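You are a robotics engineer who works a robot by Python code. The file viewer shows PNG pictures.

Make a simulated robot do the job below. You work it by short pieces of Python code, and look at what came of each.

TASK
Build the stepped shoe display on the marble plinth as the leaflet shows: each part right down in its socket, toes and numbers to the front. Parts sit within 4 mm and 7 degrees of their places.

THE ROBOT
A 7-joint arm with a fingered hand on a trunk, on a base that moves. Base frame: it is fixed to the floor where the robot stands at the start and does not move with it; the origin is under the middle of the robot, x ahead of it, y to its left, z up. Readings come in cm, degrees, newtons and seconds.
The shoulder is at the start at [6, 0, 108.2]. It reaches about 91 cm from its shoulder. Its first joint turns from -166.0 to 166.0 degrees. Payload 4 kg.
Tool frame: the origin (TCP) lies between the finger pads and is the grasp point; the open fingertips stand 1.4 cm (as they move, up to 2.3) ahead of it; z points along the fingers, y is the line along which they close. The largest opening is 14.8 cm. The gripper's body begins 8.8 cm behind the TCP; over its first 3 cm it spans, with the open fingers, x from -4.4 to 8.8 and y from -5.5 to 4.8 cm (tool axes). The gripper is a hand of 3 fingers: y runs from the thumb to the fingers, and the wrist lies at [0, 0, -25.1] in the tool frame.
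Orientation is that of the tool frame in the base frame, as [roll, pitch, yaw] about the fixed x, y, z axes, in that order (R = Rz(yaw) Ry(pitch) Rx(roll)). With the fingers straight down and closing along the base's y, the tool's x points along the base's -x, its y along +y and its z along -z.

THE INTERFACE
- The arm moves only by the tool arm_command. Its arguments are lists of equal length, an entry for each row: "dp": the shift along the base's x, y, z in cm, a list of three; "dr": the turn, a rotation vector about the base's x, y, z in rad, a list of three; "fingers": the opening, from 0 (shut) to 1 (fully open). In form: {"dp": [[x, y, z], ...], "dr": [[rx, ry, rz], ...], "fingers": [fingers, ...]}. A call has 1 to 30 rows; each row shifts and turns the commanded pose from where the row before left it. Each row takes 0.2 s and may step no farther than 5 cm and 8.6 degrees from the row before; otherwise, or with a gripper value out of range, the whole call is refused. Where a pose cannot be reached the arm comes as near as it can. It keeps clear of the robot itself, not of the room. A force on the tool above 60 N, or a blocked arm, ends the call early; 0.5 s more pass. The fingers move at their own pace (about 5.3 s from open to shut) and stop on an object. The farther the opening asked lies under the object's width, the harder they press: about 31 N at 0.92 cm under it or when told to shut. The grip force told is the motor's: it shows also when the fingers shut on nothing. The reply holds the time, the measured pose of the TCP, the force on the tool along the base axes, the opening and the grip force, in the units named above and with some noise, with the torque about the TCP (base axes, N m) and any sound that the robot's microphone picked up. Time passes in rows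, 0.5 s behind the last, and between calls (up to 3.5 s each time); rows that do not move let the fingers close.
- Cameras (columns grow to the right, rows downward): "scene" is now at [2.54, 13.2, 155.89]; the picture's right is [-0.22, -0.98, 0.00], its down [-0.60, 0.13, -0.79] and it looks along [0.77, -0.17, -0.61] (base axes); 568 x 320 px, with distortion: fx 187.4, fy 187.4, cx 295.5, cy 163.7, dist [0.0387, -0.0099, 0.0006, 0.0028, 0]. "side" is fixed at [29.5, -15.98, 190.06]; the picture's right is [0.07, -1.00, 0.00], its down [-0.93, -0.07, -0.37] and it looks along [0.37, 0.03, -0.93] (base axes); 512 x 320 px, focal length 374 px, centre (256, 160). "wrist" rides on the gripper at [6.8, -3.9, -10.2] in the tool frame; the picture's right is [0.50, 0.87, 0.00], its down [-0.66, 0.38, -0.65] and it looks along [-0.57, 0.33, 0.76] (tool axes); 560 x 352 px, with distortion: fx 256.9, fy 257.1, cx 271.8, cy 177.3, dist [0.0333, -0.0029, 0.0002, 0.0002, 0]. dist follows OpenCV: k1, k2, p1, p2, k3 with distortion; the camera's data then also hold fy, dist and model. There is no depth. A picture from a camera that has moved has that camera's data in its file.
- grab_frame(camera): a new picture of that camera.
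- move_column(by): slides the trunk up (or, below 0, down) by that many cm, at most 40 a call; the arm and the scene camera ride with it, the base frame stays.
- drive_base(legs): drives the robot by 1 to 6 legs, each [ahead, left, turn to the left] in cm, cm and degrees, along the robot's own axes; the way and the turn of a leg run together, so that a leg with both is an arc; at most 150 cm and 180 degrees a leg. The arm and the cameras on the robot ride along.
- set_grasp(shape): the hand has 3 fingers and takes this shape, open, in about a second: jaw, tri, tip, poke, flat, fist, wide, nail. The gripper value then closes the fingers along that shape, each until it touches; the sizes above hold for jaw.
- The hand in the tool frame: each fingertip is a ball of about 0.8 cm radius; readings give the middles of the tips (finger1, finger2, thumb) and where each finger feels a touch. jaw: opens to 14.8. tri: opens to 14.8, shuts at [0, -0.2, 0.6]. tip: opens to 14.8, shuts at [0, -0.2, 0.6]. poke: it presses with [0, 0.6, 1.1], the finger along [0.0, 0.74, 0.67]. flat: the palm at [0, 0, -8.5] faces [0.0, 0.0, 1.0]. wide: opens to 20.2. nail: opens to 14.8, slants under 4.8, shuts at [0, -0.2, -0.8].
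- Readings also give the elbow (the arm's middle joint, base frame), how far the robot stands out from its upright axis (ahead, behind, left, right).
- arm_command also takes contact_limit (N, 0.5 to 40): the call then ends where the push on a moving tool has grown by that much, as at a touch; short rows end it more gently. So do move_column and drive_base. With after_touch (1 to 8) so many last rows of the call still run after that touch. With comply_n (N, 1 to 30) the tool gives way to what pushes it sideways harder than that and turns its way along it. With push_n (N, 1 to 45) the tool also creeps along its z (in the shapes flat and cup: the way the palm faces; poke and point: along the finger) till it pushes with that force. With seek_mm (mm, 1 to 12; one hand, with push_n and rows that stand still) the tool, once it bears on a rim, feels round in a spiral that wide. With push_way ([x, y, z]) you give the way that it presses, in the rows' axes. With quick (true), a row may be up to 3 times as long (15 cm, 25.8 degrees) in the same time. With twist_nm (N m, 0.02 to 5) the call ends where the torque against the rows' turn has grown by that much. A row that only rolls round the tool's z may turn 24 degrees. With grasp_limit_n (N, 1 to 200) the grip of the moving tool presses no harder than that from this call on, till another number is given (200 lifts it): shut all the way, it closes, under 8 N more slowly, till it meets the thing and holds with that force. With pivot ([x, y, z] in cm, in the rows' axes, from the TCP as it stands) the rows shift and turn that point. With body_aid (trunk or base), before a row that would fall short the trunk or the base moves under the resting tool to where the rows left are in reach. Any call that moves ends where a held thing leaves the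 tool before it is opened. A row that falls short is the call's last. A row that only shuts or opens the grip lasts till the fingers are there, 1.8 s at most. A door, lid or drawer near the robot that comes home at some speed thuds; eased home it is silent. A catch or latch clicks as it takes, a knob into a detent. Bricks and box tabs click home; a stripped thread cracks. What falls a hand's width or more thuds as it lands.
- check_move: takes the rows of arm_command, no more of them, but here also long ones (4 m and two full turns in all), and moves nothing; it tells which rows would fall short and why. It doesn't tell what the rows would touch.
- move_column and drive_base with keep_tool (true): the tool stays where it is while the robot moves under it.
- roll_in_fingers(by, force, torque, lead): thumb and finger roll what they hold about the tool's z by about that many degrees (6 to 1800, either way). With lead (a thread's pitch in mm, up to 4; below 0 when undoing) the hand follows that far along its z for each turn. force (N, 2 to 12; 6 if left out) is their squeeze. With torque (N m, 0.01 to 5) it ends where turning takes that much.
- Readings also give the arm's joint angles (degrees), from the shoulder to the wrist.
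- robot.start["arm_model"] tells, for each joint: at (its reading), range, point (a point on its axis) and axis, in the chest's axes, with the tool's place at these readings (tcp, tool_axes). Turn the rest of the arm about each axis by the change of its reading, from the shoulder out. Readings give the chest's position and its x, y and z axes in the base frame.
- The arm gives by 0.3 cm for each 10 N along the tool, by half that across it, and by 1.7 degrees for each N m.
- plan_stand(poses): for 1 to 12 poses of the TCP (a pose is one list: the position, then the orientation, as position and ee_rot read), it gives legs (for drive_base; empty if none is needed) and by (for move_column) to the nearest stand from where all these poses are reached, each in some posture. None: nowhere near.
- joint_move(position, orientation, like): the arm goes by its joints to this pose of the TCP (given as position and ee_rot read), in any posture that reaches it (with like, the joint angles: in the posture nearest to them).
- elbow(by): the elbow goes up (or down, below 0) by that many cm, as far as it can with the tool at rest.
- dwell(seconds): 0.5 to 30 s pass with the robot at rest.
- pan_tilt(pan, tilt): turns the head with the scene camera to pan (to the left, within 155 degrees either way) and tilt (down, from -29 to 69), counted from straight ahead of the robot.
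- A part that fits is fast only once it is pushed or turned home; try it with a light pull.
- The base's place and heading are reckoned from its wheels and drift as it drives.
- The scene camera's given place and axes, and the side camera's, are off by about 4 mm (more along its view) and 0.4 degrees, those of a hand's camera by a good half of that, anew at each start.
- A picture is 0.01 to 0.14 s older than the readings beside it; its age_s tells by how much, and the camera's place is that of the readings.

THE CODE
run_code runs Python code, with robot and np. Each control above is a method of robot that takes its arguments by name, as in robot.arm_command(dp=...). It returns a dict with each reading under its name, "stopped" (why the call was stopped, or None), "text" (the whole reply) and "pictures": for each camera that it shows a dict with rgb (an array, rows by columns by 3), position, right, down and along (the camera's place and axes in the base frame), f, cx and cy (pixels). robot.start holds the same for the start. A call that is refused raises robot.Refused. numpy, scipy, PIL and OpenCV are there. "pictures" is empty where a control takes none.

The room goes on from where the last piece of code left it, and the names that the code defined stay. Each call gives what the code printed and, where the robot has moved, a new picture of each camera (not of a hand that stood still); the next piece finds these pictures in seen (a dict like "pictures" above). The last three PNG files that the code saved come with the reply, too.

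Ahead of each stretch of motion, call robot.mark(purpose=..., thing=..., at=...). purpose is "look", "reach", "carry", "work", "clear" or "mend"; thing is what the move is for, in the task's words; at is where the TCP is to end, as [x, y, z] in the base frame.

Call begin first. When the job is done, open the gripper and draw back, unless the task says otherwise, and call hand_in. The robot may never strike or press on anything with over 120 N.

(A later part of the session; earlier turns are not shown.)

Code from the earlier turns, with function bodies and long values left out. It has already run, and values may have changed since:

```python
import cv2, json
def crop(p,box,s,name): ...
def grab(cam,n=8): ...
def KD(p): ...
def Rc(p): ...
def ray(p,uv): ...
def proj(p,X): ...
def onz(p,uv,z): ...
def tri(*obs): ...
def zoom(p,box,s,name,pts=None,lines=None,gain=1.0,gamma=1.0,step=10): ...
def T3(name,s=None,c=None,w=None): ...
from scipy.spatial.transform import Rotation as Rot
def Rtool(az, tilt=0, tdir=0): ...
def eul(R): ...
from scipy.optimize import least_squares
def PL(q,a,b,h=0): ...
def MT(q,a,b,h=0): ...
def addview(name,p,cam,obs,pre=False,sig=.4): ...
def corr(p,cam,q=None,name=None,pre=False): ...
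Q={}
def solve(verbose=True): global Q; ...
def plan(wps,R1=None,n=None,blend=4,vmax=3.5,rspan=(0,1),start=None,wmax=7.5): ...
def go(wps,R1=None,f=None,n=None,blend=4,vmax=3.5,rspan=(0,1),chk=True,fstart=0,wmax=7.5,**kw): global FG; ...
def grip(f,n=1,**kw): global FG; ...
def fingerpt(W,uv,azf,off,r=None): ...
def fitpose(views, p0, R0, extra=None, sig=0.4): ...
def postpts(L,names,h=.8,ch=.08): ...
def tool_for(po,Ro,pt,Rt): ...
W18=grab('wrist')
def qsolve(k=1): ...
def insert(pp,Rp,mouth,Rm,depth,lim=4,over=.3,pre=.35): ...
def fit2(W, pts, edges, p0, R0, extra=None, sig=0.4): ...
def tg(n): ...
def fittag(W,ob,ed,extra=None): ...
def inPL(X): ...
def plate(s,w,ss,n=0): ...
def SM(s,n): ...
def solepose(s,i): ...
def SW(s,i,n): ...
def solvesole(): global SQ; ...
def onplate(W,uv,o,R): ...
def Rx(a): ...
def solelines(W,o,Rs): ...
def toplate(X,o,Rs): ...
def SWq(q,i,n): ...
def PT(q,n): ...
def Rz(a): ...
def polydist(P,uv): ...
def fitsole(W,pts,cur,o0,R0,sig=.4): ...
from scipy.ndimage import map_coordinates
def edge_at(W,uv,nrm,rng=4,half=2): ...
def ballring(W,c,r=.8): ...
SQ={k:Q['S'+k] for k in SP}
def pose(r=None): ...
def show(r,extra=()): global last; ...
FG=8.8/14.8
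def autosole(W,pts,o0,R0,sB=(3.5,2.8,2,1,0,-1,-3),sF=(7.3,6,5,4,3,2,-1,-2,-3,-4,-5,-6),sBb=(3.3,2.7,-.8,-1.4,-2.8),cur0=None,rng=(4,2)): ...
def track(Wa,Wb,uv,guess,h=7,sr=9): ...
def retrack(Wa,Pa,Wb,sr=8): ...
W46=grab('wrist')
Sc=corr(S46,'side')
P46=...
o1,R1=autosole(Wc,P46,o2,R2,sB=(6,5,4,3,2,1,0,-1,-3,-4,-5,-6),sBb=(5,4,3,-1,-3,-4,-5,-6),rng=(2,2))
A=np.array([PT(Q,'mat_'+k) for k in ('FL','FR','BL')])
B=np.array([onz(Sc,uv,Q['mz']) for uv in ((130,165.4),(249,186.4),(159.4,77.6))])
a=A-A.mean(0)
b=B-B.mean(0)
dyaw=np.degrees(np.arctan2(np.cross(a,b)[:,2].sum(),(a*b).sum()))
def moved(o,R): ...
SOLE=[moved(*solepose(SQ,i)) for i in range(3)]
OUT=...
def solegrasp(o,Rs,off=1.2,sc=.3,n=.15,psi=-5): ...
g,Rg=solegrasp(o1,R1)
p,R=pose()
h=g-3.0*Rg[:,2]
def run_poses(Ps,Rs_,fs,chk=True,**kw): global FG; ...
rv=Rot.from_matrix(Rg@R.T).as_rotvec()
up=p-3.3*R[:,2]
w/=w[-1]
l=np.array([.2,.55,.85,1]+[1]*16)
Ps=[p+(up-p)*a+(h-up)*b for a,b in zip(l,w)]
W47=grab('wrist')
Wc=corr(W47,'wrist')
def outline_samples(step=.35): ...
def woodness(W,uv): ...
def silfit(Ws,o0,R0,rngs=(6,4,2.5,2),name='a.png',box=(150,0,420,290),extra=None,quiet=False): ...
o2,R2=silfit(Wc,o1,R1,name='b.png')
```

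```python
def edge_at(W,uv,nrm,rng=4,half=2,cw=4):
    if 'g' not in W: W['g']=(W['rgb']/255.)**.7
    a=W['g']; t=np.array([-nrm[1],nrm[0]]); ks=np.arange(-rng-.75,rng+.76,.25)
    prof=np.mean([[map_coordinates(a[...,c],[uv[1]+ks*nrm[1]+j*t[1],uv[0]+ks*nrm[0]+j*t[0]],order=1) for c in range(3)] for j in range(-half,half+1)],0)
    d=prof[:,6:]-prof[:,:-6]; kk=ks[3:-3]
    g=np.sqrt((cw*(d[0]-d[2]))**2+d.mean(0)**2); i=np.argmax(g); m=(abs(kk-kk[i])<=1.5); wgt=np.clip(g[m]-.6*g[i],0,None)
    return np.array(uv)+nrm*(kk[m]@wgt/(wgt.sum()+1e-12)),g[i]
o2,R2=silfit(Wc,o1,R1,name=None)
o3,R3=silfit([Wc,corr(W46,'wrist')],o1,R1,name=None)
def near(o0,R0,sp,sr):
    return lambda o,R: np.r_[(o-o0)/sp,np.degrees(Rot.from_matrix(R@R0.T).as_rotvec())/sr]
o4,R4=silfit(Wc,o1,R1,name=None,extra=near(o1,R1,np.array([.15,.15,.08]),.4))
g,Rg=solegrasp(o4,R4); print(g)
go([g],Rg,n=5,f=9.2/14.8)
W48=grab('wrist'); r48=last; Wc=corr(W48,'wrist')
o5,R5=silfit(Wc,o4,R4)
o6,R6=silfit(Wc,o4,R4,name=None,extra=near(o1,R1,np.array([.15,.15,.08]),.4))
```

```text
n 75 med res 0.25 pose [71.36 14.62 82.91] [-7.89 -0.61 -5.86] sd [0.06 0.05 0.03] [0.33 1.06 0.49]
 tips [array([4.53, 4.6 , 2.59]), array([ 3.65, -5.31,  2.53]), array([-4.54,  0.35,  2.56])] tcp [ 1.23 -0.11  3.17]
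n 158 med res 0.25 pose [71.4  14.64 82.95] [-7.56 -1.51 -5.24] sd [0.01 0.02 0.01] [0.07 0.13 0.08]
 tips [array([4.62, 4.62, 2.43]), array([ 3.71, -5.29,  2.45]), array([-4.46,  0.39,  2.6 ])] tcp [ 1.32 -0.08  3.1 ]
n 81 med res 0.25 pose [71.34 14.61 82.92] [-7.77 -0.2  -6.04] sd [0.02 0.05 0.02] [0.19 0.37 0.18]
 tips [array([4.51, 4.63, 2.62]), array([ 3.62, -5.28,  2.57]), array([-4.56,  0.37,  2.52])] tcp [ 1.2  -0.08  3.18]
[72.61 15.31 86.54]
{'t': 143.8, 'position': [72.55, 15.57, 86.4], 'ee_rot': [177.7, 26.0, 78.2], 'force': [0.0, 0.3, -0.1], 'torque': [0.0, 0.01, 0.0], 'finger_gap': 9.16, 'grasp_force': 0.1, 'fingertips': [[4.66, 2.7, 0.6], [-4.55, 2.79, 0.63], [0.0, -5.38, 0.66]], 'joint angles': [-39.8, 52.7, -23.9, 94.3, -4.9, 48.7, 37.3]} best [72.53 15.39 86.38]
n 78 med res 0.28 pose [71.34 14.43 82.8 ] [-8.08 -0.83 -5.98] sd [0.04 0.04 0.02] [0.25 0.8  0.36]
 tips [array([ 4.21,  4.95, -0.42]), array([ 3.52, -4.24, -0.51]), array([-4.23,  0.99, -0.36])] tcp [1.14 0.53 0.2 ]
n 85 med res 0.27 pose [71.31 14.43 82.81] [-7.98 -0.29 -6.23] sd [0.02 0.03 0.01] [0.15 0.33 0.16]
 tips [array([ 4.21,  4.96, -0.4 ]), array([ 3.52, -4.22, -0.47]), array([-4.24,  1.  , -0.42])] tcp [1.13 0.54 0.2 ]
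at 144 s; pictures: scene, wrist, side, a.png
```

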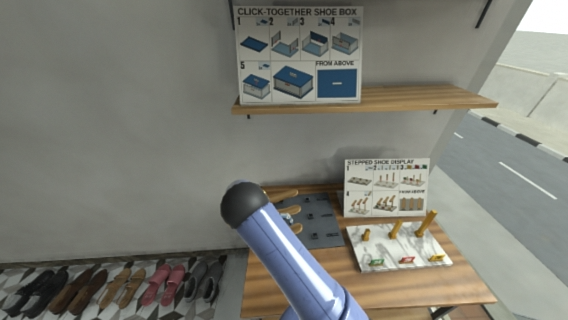

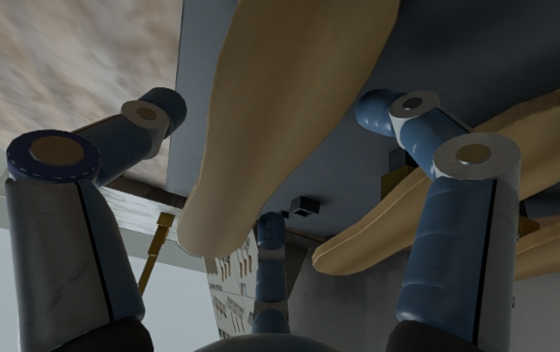

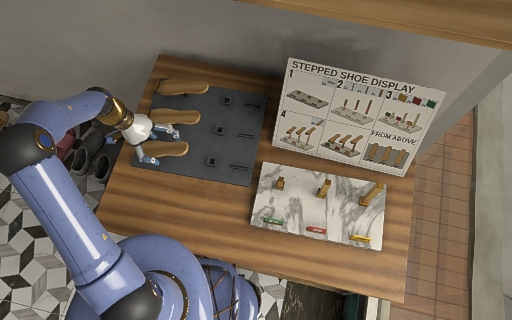

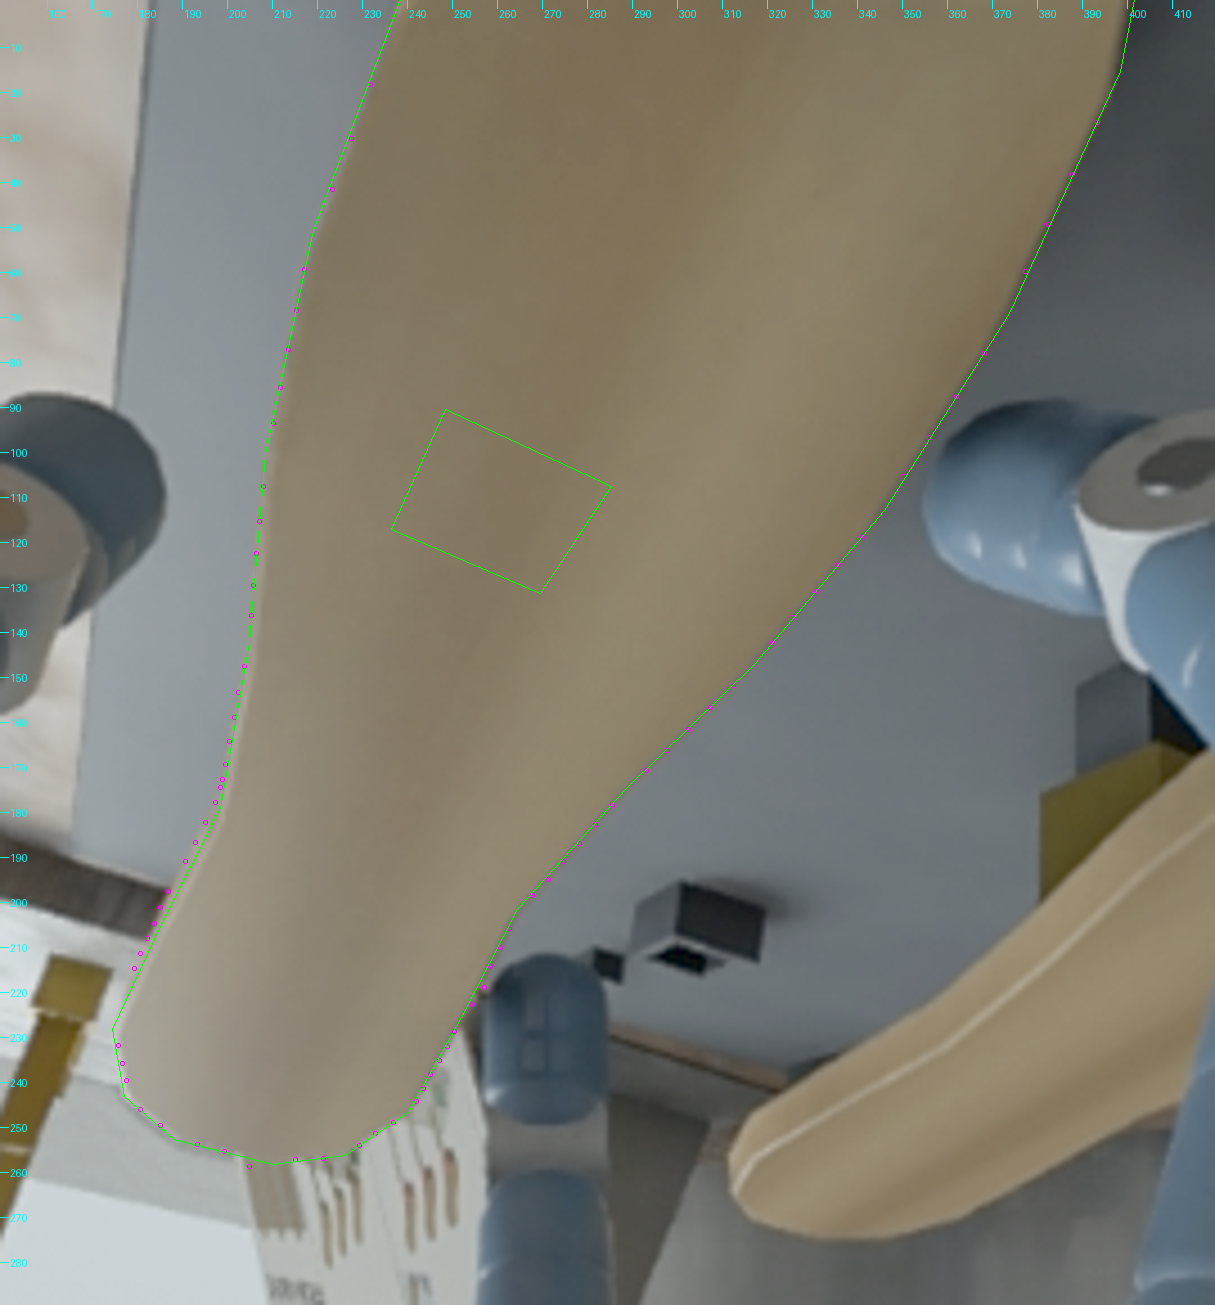

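```python
robot.mark(purpose='reach',thing='first shoe sole',at=g.tolist())
grip(6.6/14.8,n=1,grasp_limit_n=10)
W49=grab('wrist'); r49=last; Wc=corr(W49,'wrist')
o7,R7=silfit(Wc,o6,R6,rngs=(9,6,4,2.5,2))
```

```text
{'t': 145.1, 'position': [72.57, 15.55, 86.42], 'ee_rot': [177.7, 25.9, 78.2], 'force': [1.2, 0.0, 0.8], 'mean force': [0.59, -0.11, -0.12], 'torque': [0.01, 0.01, 0.02], 'finger_gap': 6.25, 'grasp_force': 2.5, 'fingertips': [[2.8, 2.09, 0.5], [-2.86, 2.05, 0.46], [0.0, -4.14, 0.54]], 'touch': [[2.74, 1.48, 0.5], [-2.77, 1.36, 0.48], [0.2, -3.55, 0.61]], 'joint angles': [-39.8, 52.7, -23.9, 94.3, -5.0, 48.7, 37.3]} best [72.54 15.38 86.38]
n 74 med res 0.36 pose [71.34 14.46 82.83] [-8.82 -1.83 -6.74] sd [0.09 0.04 0.04] [0.35 1.52 0.78]
 tips [array([ 3.46,  3.15, -0.36]), array([ 3.05, -2.5 , -0.43]), array([-2.94,  0.76, -0.27])] tcp [1.2  0.48 0.15]
 touch [array([ 2.84,  3.13, -0.34]), array([ 2.36, -2.36, -0.43]), array([-2.34,  0.92, -0.36])]
at 145 s; pictures: scene, wrist, side, a.png
```

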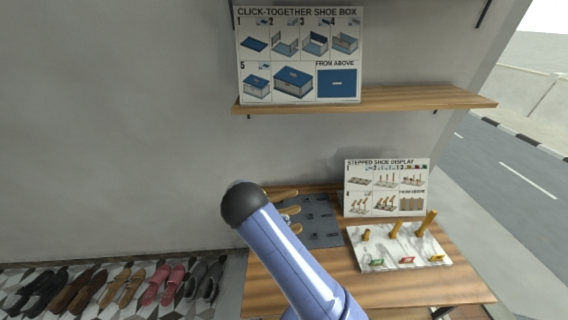

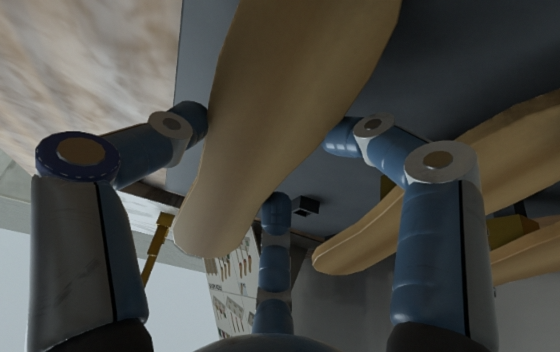

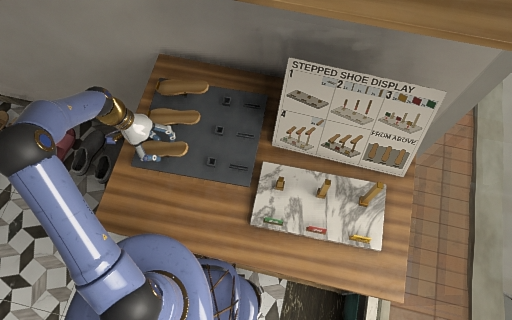

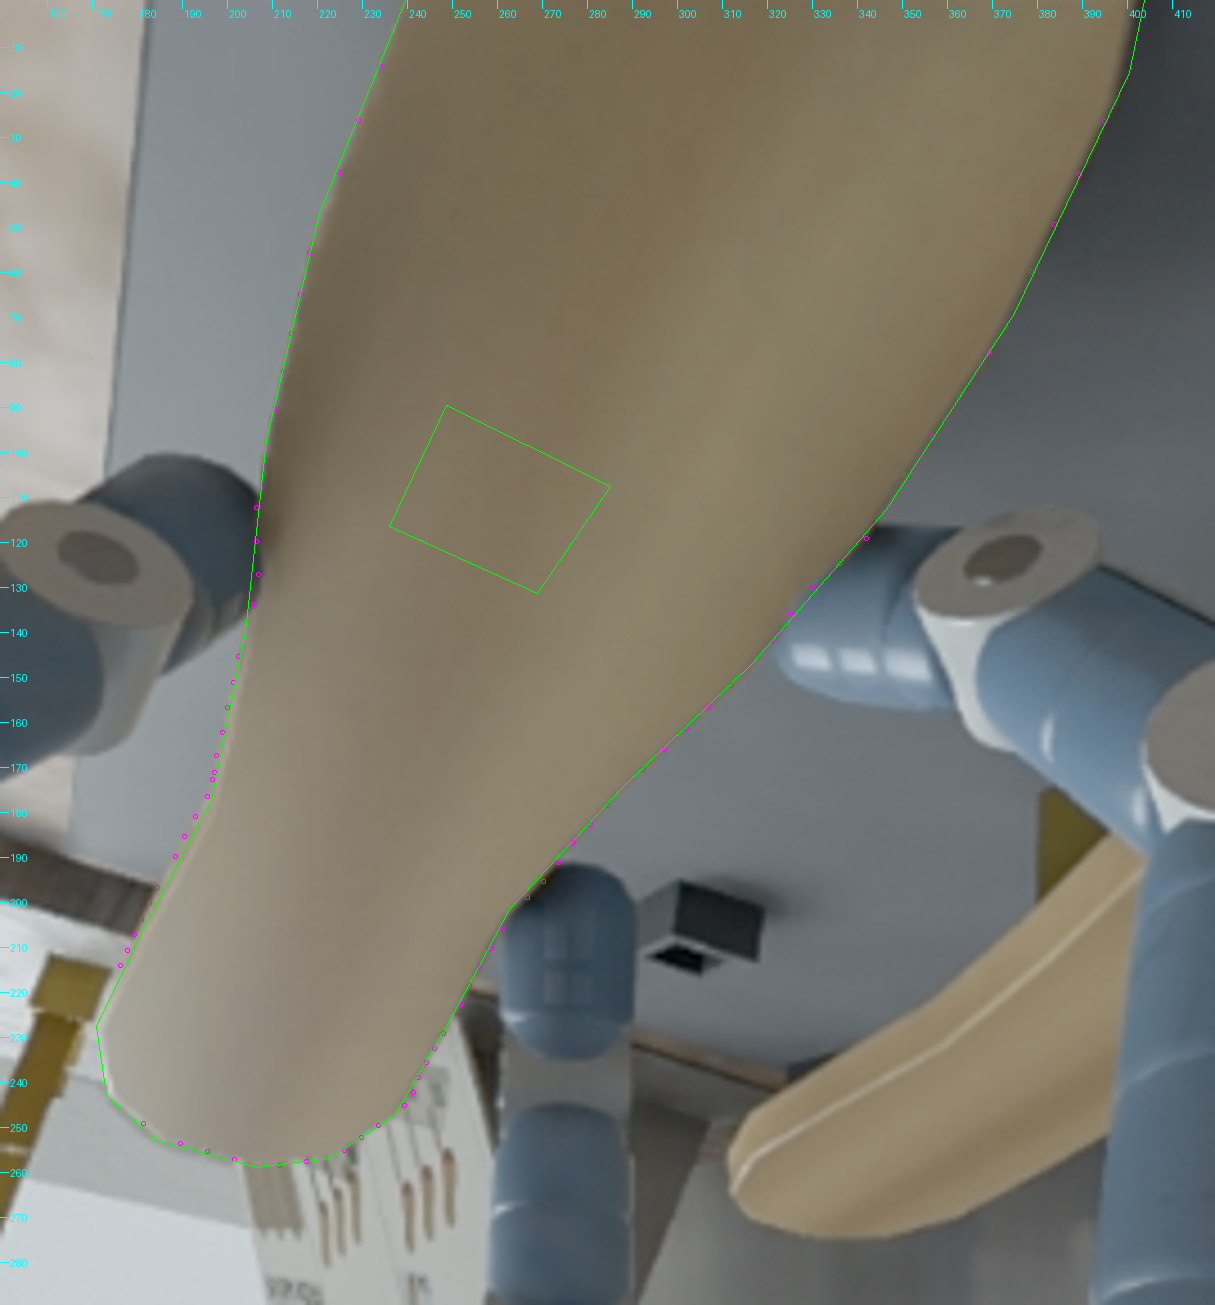

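```python
grip(5.85/14.8,n=3,grasp_limit_n=8.5)
W50=grab('wrist'); r50=last; Wc=corr(W50,'wrist')
o7,R7=silfit(Wc,o6,R6,rngs=(9,6,4,2.5,2))
```

```text
{'t': 146.2, 'position': [72.55, 15.56, 86.44], 'ee_rot': [177.7, 25.9, 78.2], 'force': [0.3, -0.6, 0.4], 'mean force': [0.33, -0.46, 0.59], 'torque': [-0.03, 0.0, -0.01], 'finger_gap': 5.95, 'grasp_force': 4.9, 'fingertips': [[2.63, 2.19, 0.62], [-2.64, 1.88, 0.51], [-0.07, -4.02, 0.63]], 'touch': [[2.76, 1.48, 0.5], [-2.57, 1.28, 0.54], [0.15, -3.67, 0.63]], 'joint angles': [-39.8, 52.6, -23.9, 94.3, -5.0, 48.7, 37.3]} best [72.52 15.38 86.41]
n 73 med res 0.30 pose [71.28 14.48 82.87] [-8.73 -1.09 -7.48] sd [0.09 0.05 0.04] [0.38 1.47 0.74]
 tips [array([ 3.52,  3.  , -0.44]), array([ 2.9 , -2.25, -0.44]), array([-2.84,  0.67, -0.44])] tcp [1.18 0.49 0.15]
 touch [array([ 2.82,  3.17, -0.31]), array([ 2.3 , -2.14, -0.46]), array([-2.48,  0.87, -0.44])]
at 146 s; pictures: scene, wrist, side, a.png
```

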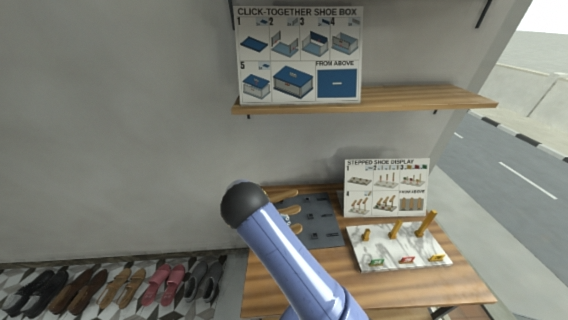

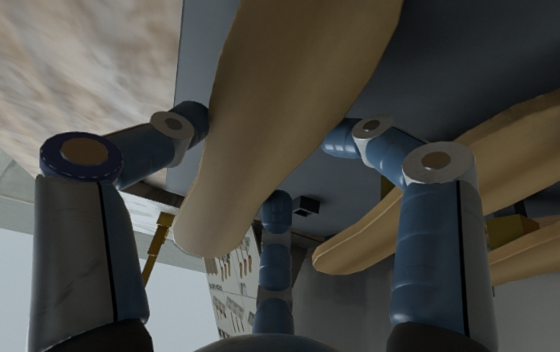

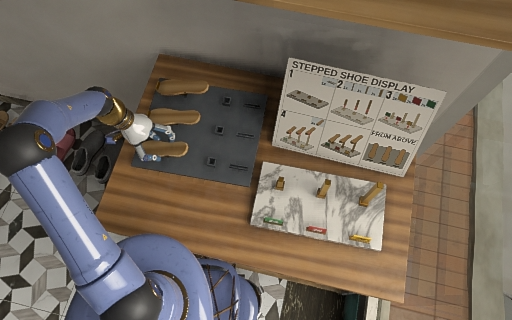

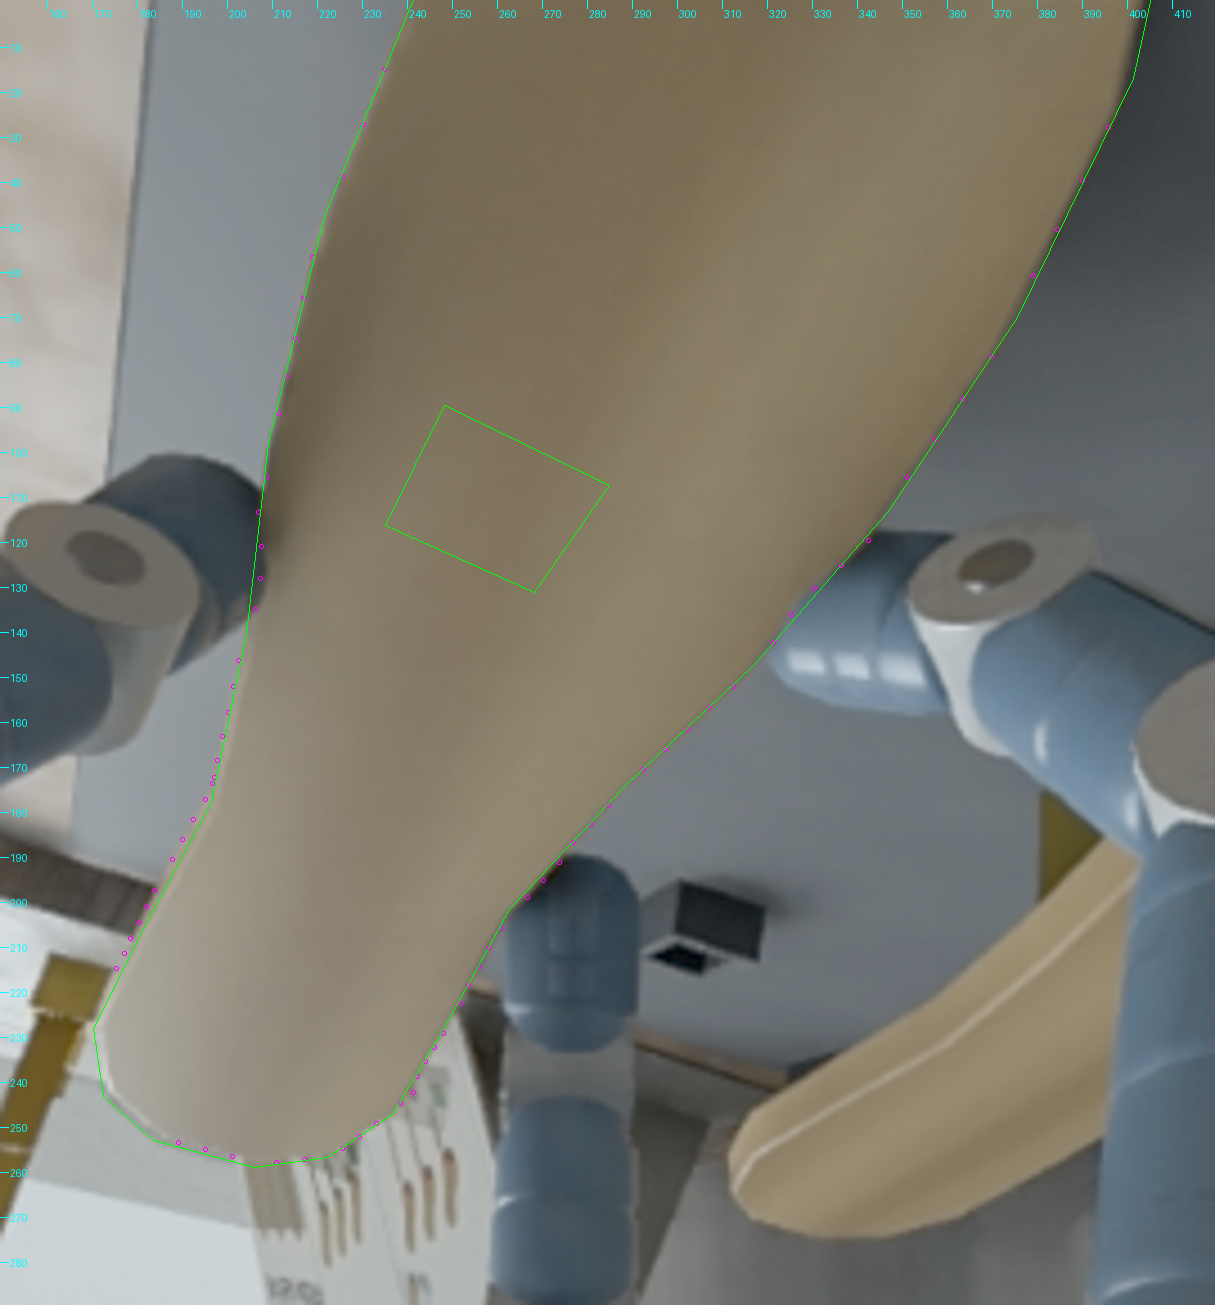

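```python
s2=PT(Q,'sock_2'); robot.mark(purpose='carry',thing='first shoe sole',at=[s2[0],s2[1]+1.2,100.6])
Rs_=Rot.from_euler('xyz',[-8.3,-.5,-7],degrees=True).as_matrix(); os_=np.array([71.3,14.47,82.85])
Ru=Rz(-6.8); ou=np.array([71.3,14.6,82.85]); rv=Rot.from_matrix(Ru@Rs_.T).as_rotvec()
fr=[0,0,.25,.6,.9,1,1,1,1,1]; lz=[0,0,.1,.35,.75,1.25,1.8,2.4,3.0,3.4]
TT_=[tool_for(os_,Rs_,os_+(ou-os_)*a+[0,0,z],Rot.from_rotvec(rv*a).as_matrix()@Rs_) for a,z in zip(fr,lz)]
p,R=pose(); inhand=(R.T@(os_-p),R.T@Rs_)
run_poses([t[0] for t in TT_],[t[1] for t in TT_],[5.45/14.8]*10,contact_limit=4)
W51=grab('wrist');S51=grab('side');C51=grab('scene'); r51=last; Wc=corr(W51,'wrist')
p,R=pose(); o7,R7=silfit(Wc,p+R@inhand[0],R@inhand[1],rngs=(9,6,4,2.5,2))
```

```text
{'t': 148.7, 'position': [72.72, 15.05, 89.7], 'ee_rot': [178.8, 17.8, 78.6], 'force': [-0.3, 0.2, -0.3], 'torque': [0.0, -0.03, -0.02], 'finger_gap': 5.92, 'grasp_force': 8.6, 'fingertips': [[2.63, 2.05, 0.5], [-2.53, 1.92, 0.46], [-0.07, -4.02, 0.63]], 'touch': [[2.54, 1.53, 0.51], [-2.5, 1.33, 0.4], [0.14, -3.65, 0.64]], 'joint angles': [-34.0, 44.4, -20.8, 98.5, -2.3, 46.8, 30.5]} best [72.65 15.04 89.73]
n 71 med res 0.23 pose [71.28 14.74 86.18] [-1.19  1.5  -8.08] sd [0.09 0.05 0.05] [0.57 1.58 0.5 ]
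 tips [array([ 3.45,  2.92, -0.28]), array([ 2.99, -2.22, -0.42]), array([-2.77,  0.62, -0.66])] tcp [1.22 0.41 0.08]
 touch [array([ 2.92,  2.87, -0.31]), array([ 2.4 , -2.15, -0.37]), array([-2.39,  0.81, -0.66])]
at 149 s; pictures: scene, wrist, side, a.png
```

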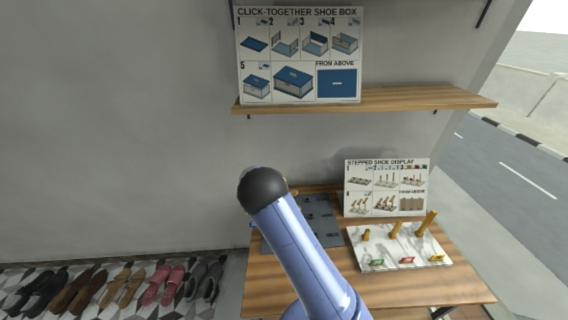

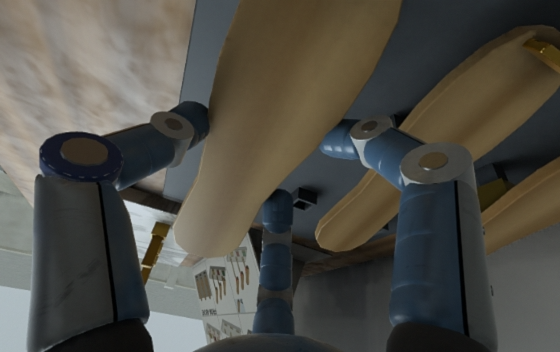

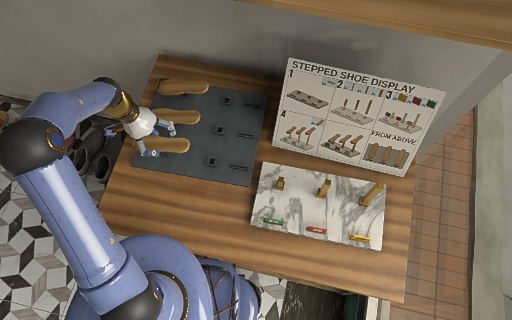

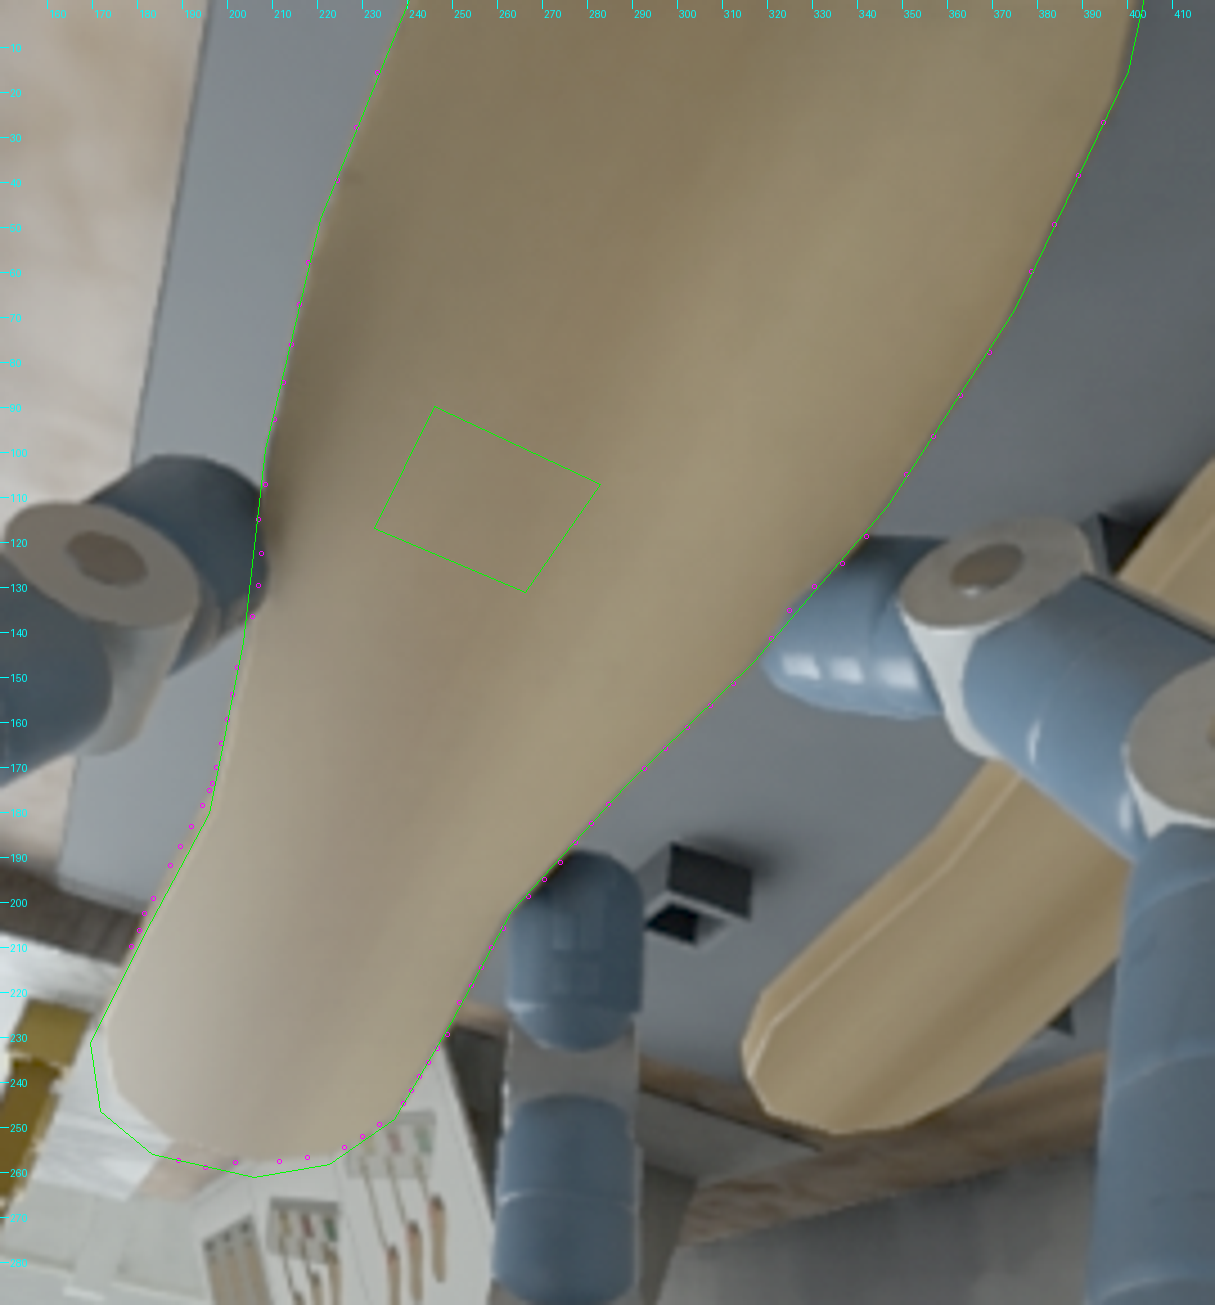

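```python
_w=woodness
def woodness(W,uv):
    c=cv2.getRectSubPix(W['rgb'],(3,3),(float(uv[0]),float(uv[1]))).astype(float).mean((0,1)); return 2.2*(c[0]-c[2])/(c.sum()+1)
pr=(p+R@inhand[0],R@inhand[1])
o7,R7=silfit(Wc,*pr,name=None)
o8,R8=silfit(Wc,*pr,name=None,extra=near(*pr,.2,.4))
LP=[6.88,11.9,16.88]
def postlines(W,i,d=(0,0)):
    b=PT(Q,'sock_%d_CCb'%i); Z=Rz(Q['pyaw']); cs=[Z@np.array([a*.8,c*.8,0]) for a,c in ((-1,-1),(-1,1),(1,1),(1,-1),(-1,-1))]
    t=b+[d[0],d[1],LP[i]-.08]
    return [proj(W,[t+c for c in cs])]+[proj(W,[b+c+(t-b)*2.15/LP[i],t+c]) for c in cs[:4]]
Sc=corr(S51,'side'); Cc=corr(C51,'scene')
zoom(S51,(265,165,395,215),12,'a.png',gamma=.7,lines=sum([postlines(Sc,i)[:1] for i in range(3)],[]))
zoom(C51,(355,200,445,250),16,'b.png',gamma=.7,lines=sum([postlines(Cc,i)[:1] for i in range(3)],[]),pts=proj(Cc,[PT(Q,'pl_'+k) for k in ('BR','BL')]))
W_=corr(W18,'wrist',name='W18')
zoom(W18,(0,0,560,352),2.8,'c.png',gamma=.6,lines=postlines(W_,0)+postlines(W_,2),step=50)
```

```text
n 78 med res 0.46 pose [71.48 14.7  86.04] [-0.5  -1.85 -6.66] sd [0.07 0.04 0.03] [0.38 1.23 0.38]
 tips [array([ 3.45,  2.91, -0.38]), array([ 2.97, -2.23, -0.42]), array([-2.79,  0.64, -0.34])] tcp [1.24 0.42 0.15]
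 touch [array([ 2.92,  2.86, -0.37]), array([ 2.38, -2.16, -0.34]), array([-2.41,  0.82, -0.36])]
n 84 med res 0.38 pose [71.41 14.72 86.06] [-0.26 -0.44 -7.05] sd [0.02 0.03 0.02] [0.2  0.45 0.15]
 tips [array([ 3.44,  2.92, -0.33]), array([ 2.95, -2.22, -0.36]), array([-2.8 ,  0.65, -0.43])] tcp [1.22 0.43 0.15]
 touch [array([ 2.92,  2.87, -0.34]), array([ 2.37, -2.15, -0.3 ]), array([-2.42,  0.84, -0.45])]
at 149 s; pictures: a.png, b.png, c.png
```

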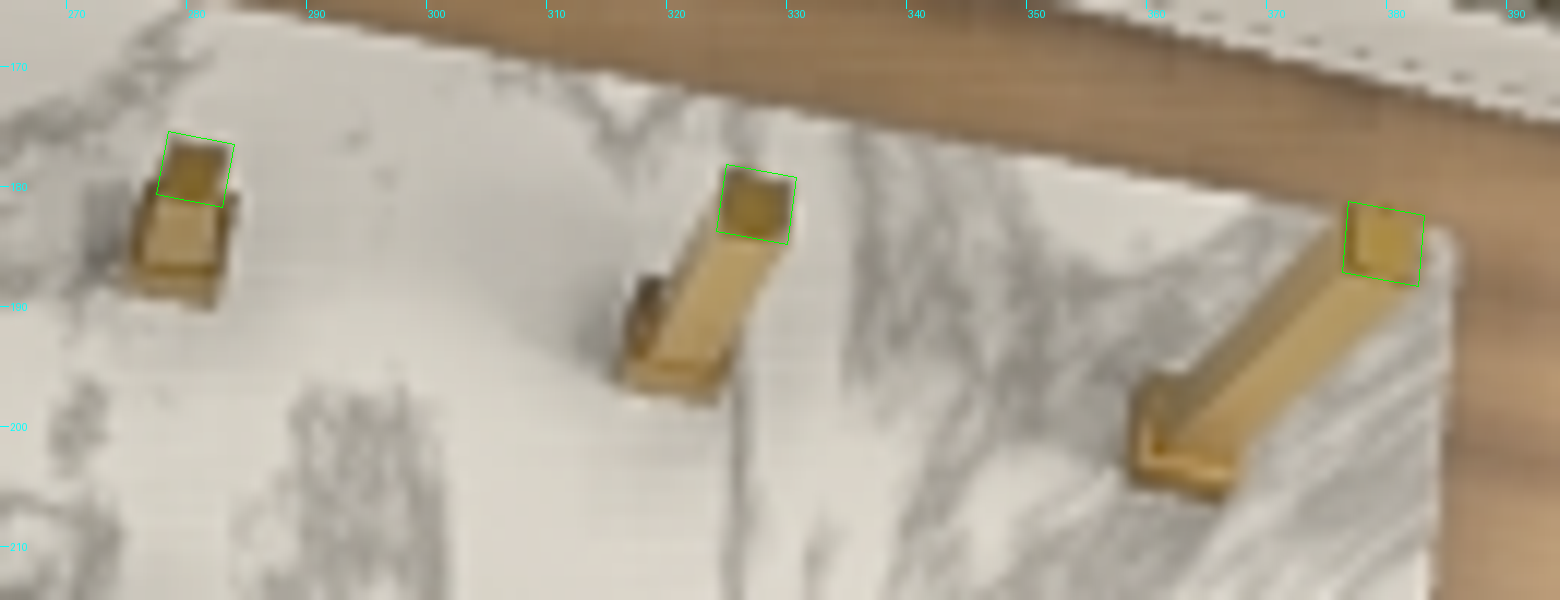

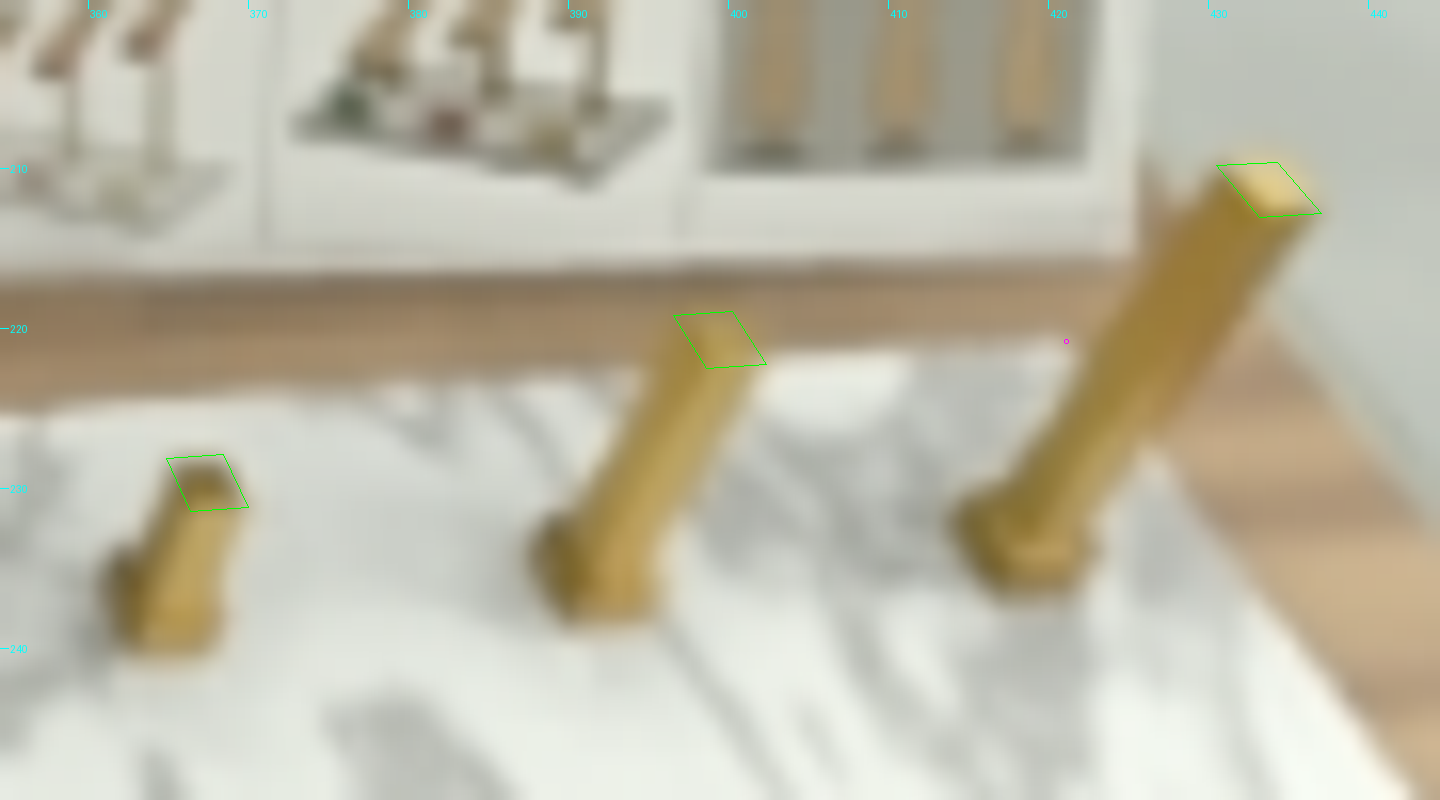

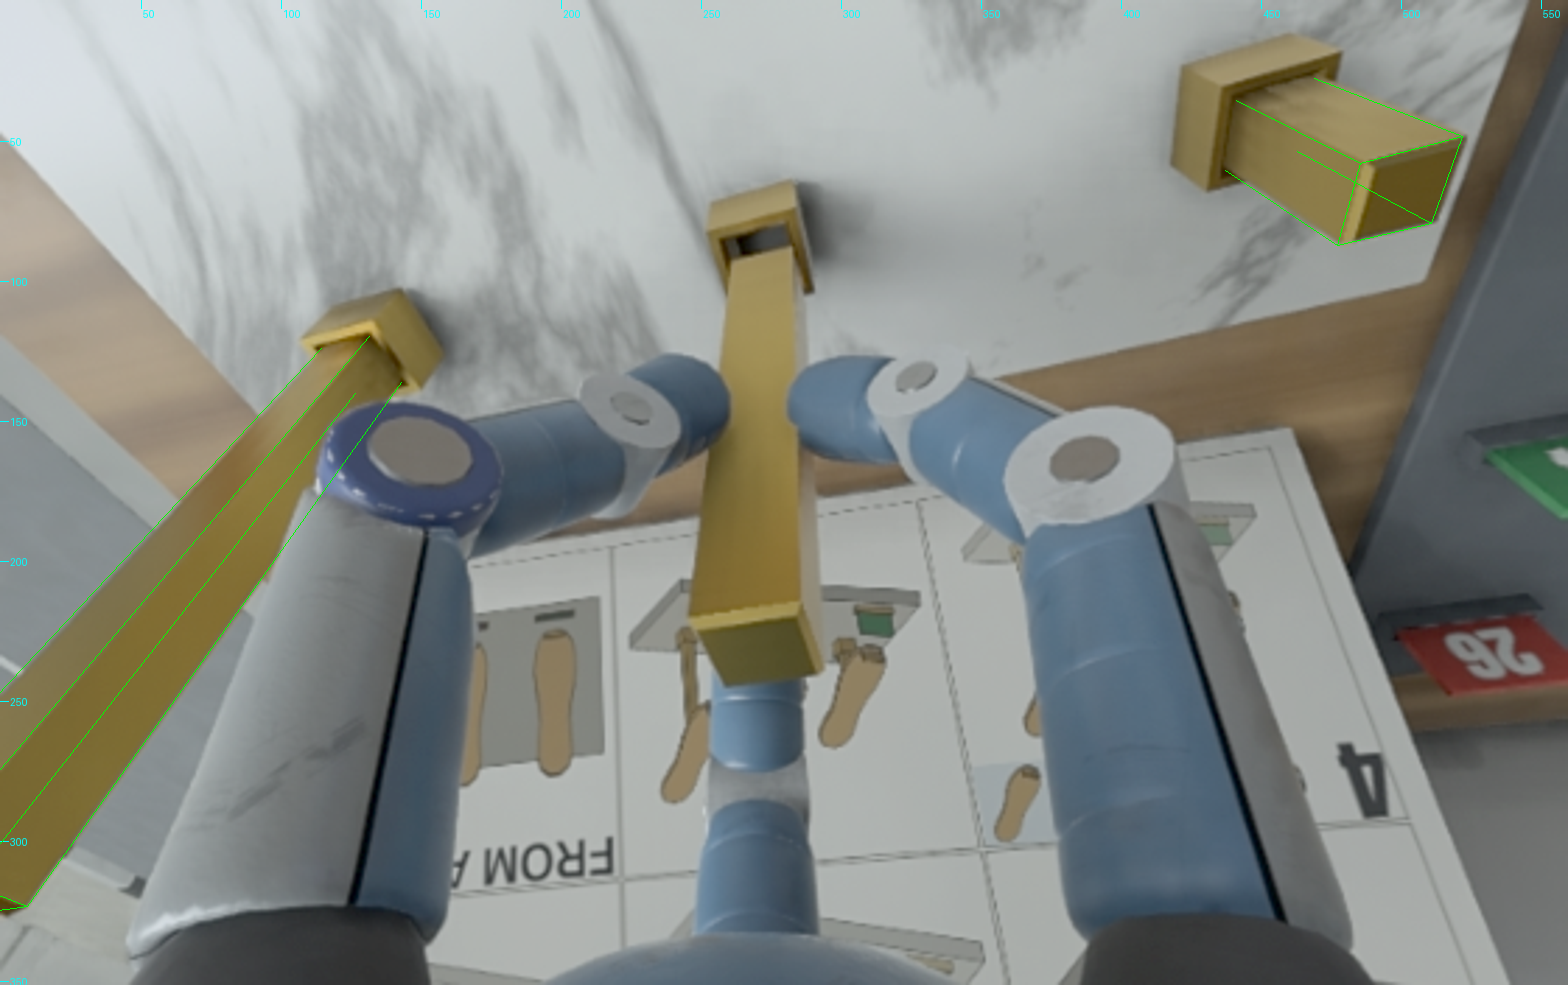

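```python
p,R=pose(); inhand=(R.T@(o8-p),R.T@R8); print(inhand[0])
def top(i): return PT(Q,'sock_%d_CCb'%i)+[0,0,LP[i]]
pt,Rt=tool_for(o8,R8,top(2)+[0,0,1.0],Rz(Q['pyaw']+90)); print(pt,eul(Rt))
robot.mark(purpose='carry',thing='first shoe sole',at=(pt-[0,0,3.3]).tolist())
go([[p[0]-1,p[1]-2,98],[62,-30,106],[pt[0],pt[1],106],pt],Rt,n=30,blend=[6,8,1.8],vmax=4.4,rspan=(.08,.85))
W52=grab('wrist');S52=grab('side');C52=grab('scene'); r52=last; Wc=corr(W52,'wrist')
p,R=pose(); pr=(p+R@inhand[0],R@inhand[1])
o7,R7=silfit(Wc,*pr,name=None)
o8,R8=silfit(Wc,*pr,name=None,extra=near(*pr,.2,.4)); print(top(2))
zoom(W52,(0,0,560,352),2.8,'a.png',gamma=.6,lines=postlines(Wc,1)+postlines(Wc,2)+solelines(Wc,o8,R8)[::2],step=50)
Sc=corr(S52,'side'); Cc=corr(C52,'scene')
zoom(S52,(340,130,430,240),10,'b.png',gamma=.7,lines=postlines(Sc,2)[:1]+solelines(Sc,o8,R8)[:1])
zoom(C52,(400,170,480,250),12,'c.png',gamma=.7,lines=postlines(Cc,2)[:1]+solelines(Cc,o8,R8)[::2])
```

```text
[ 0.58 -1.23  3.64]
[ 59.67 -44.66 103.94] [np.float64(179.27959609388495), np.float64(17.571157377158237), np.float64(168.3242862933326)]
{'t': 155.0, 'position': [59.76, -44.74, 104.07], 'ee_rot': [179.2, 17.5, 168.6], 'force': [-0.6, 0.7, -2.0], 'torque': [0.05, -0.01, -0.02], 'finger_gap': 5.92, 'grasp_force': 9.1, 'fingertips': [[2.63, 2.05, 0.5], [-2.53, 1.92, 0.46], [-0.07, -4.02, 0.63]], 'touch': [[2.62, 1.52, 0.45], [-2.49, 1.33, 0.39], [0.04, -3.57, 0.59]], 'joint angles': [59.2, 41.9, -8.1, 70.7, 23.2, 59.7, -154.0]} best [ 59.62 -44.67 104.07]
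n 78 med res 0.27 pose [ 59.89 -45.85 100.41] [-0.05 -1.17 83.  ] sd [0.04 0.04 0.02] [0.78 0.25 0.23]
 tips [array([ 3.42,  2.89, -0.4 ]), array([ 2.95, -2.25, -0.44]), array([-2.82,  0.6 , -0.39])] tcp [1.22 0.39 0.12]
 touch [array([ 2.89,  2.91, -0.34]), array([ 2.36, -2.18, -0.35]), array([-2.36,  0.68, -0.37])]
n 84 med res 0.28 pose [ 59.88 -45.89 100.43] [ 0.07 -0.36 82.76] sd [0.03 0.02 0.01] [0.42 0.16 0.13]
 tips [array([ 3.42,  2.89, -0.38]), array([ 2.94, -2.25, -0.41]), array([-2.82,  0.61, -0.45])] tcp [1.21 0.4  0.12]
 touch [array([ 2.89,  2.91, -0.32]), array([ 2.36, -2.17, -0.33]), array([-2.36,  0.68, -0.42])]
[ 59.97 -45.93  99.27]
at 155 s; pictures: scene, wrist, side, a.png, b.png, c.png
```

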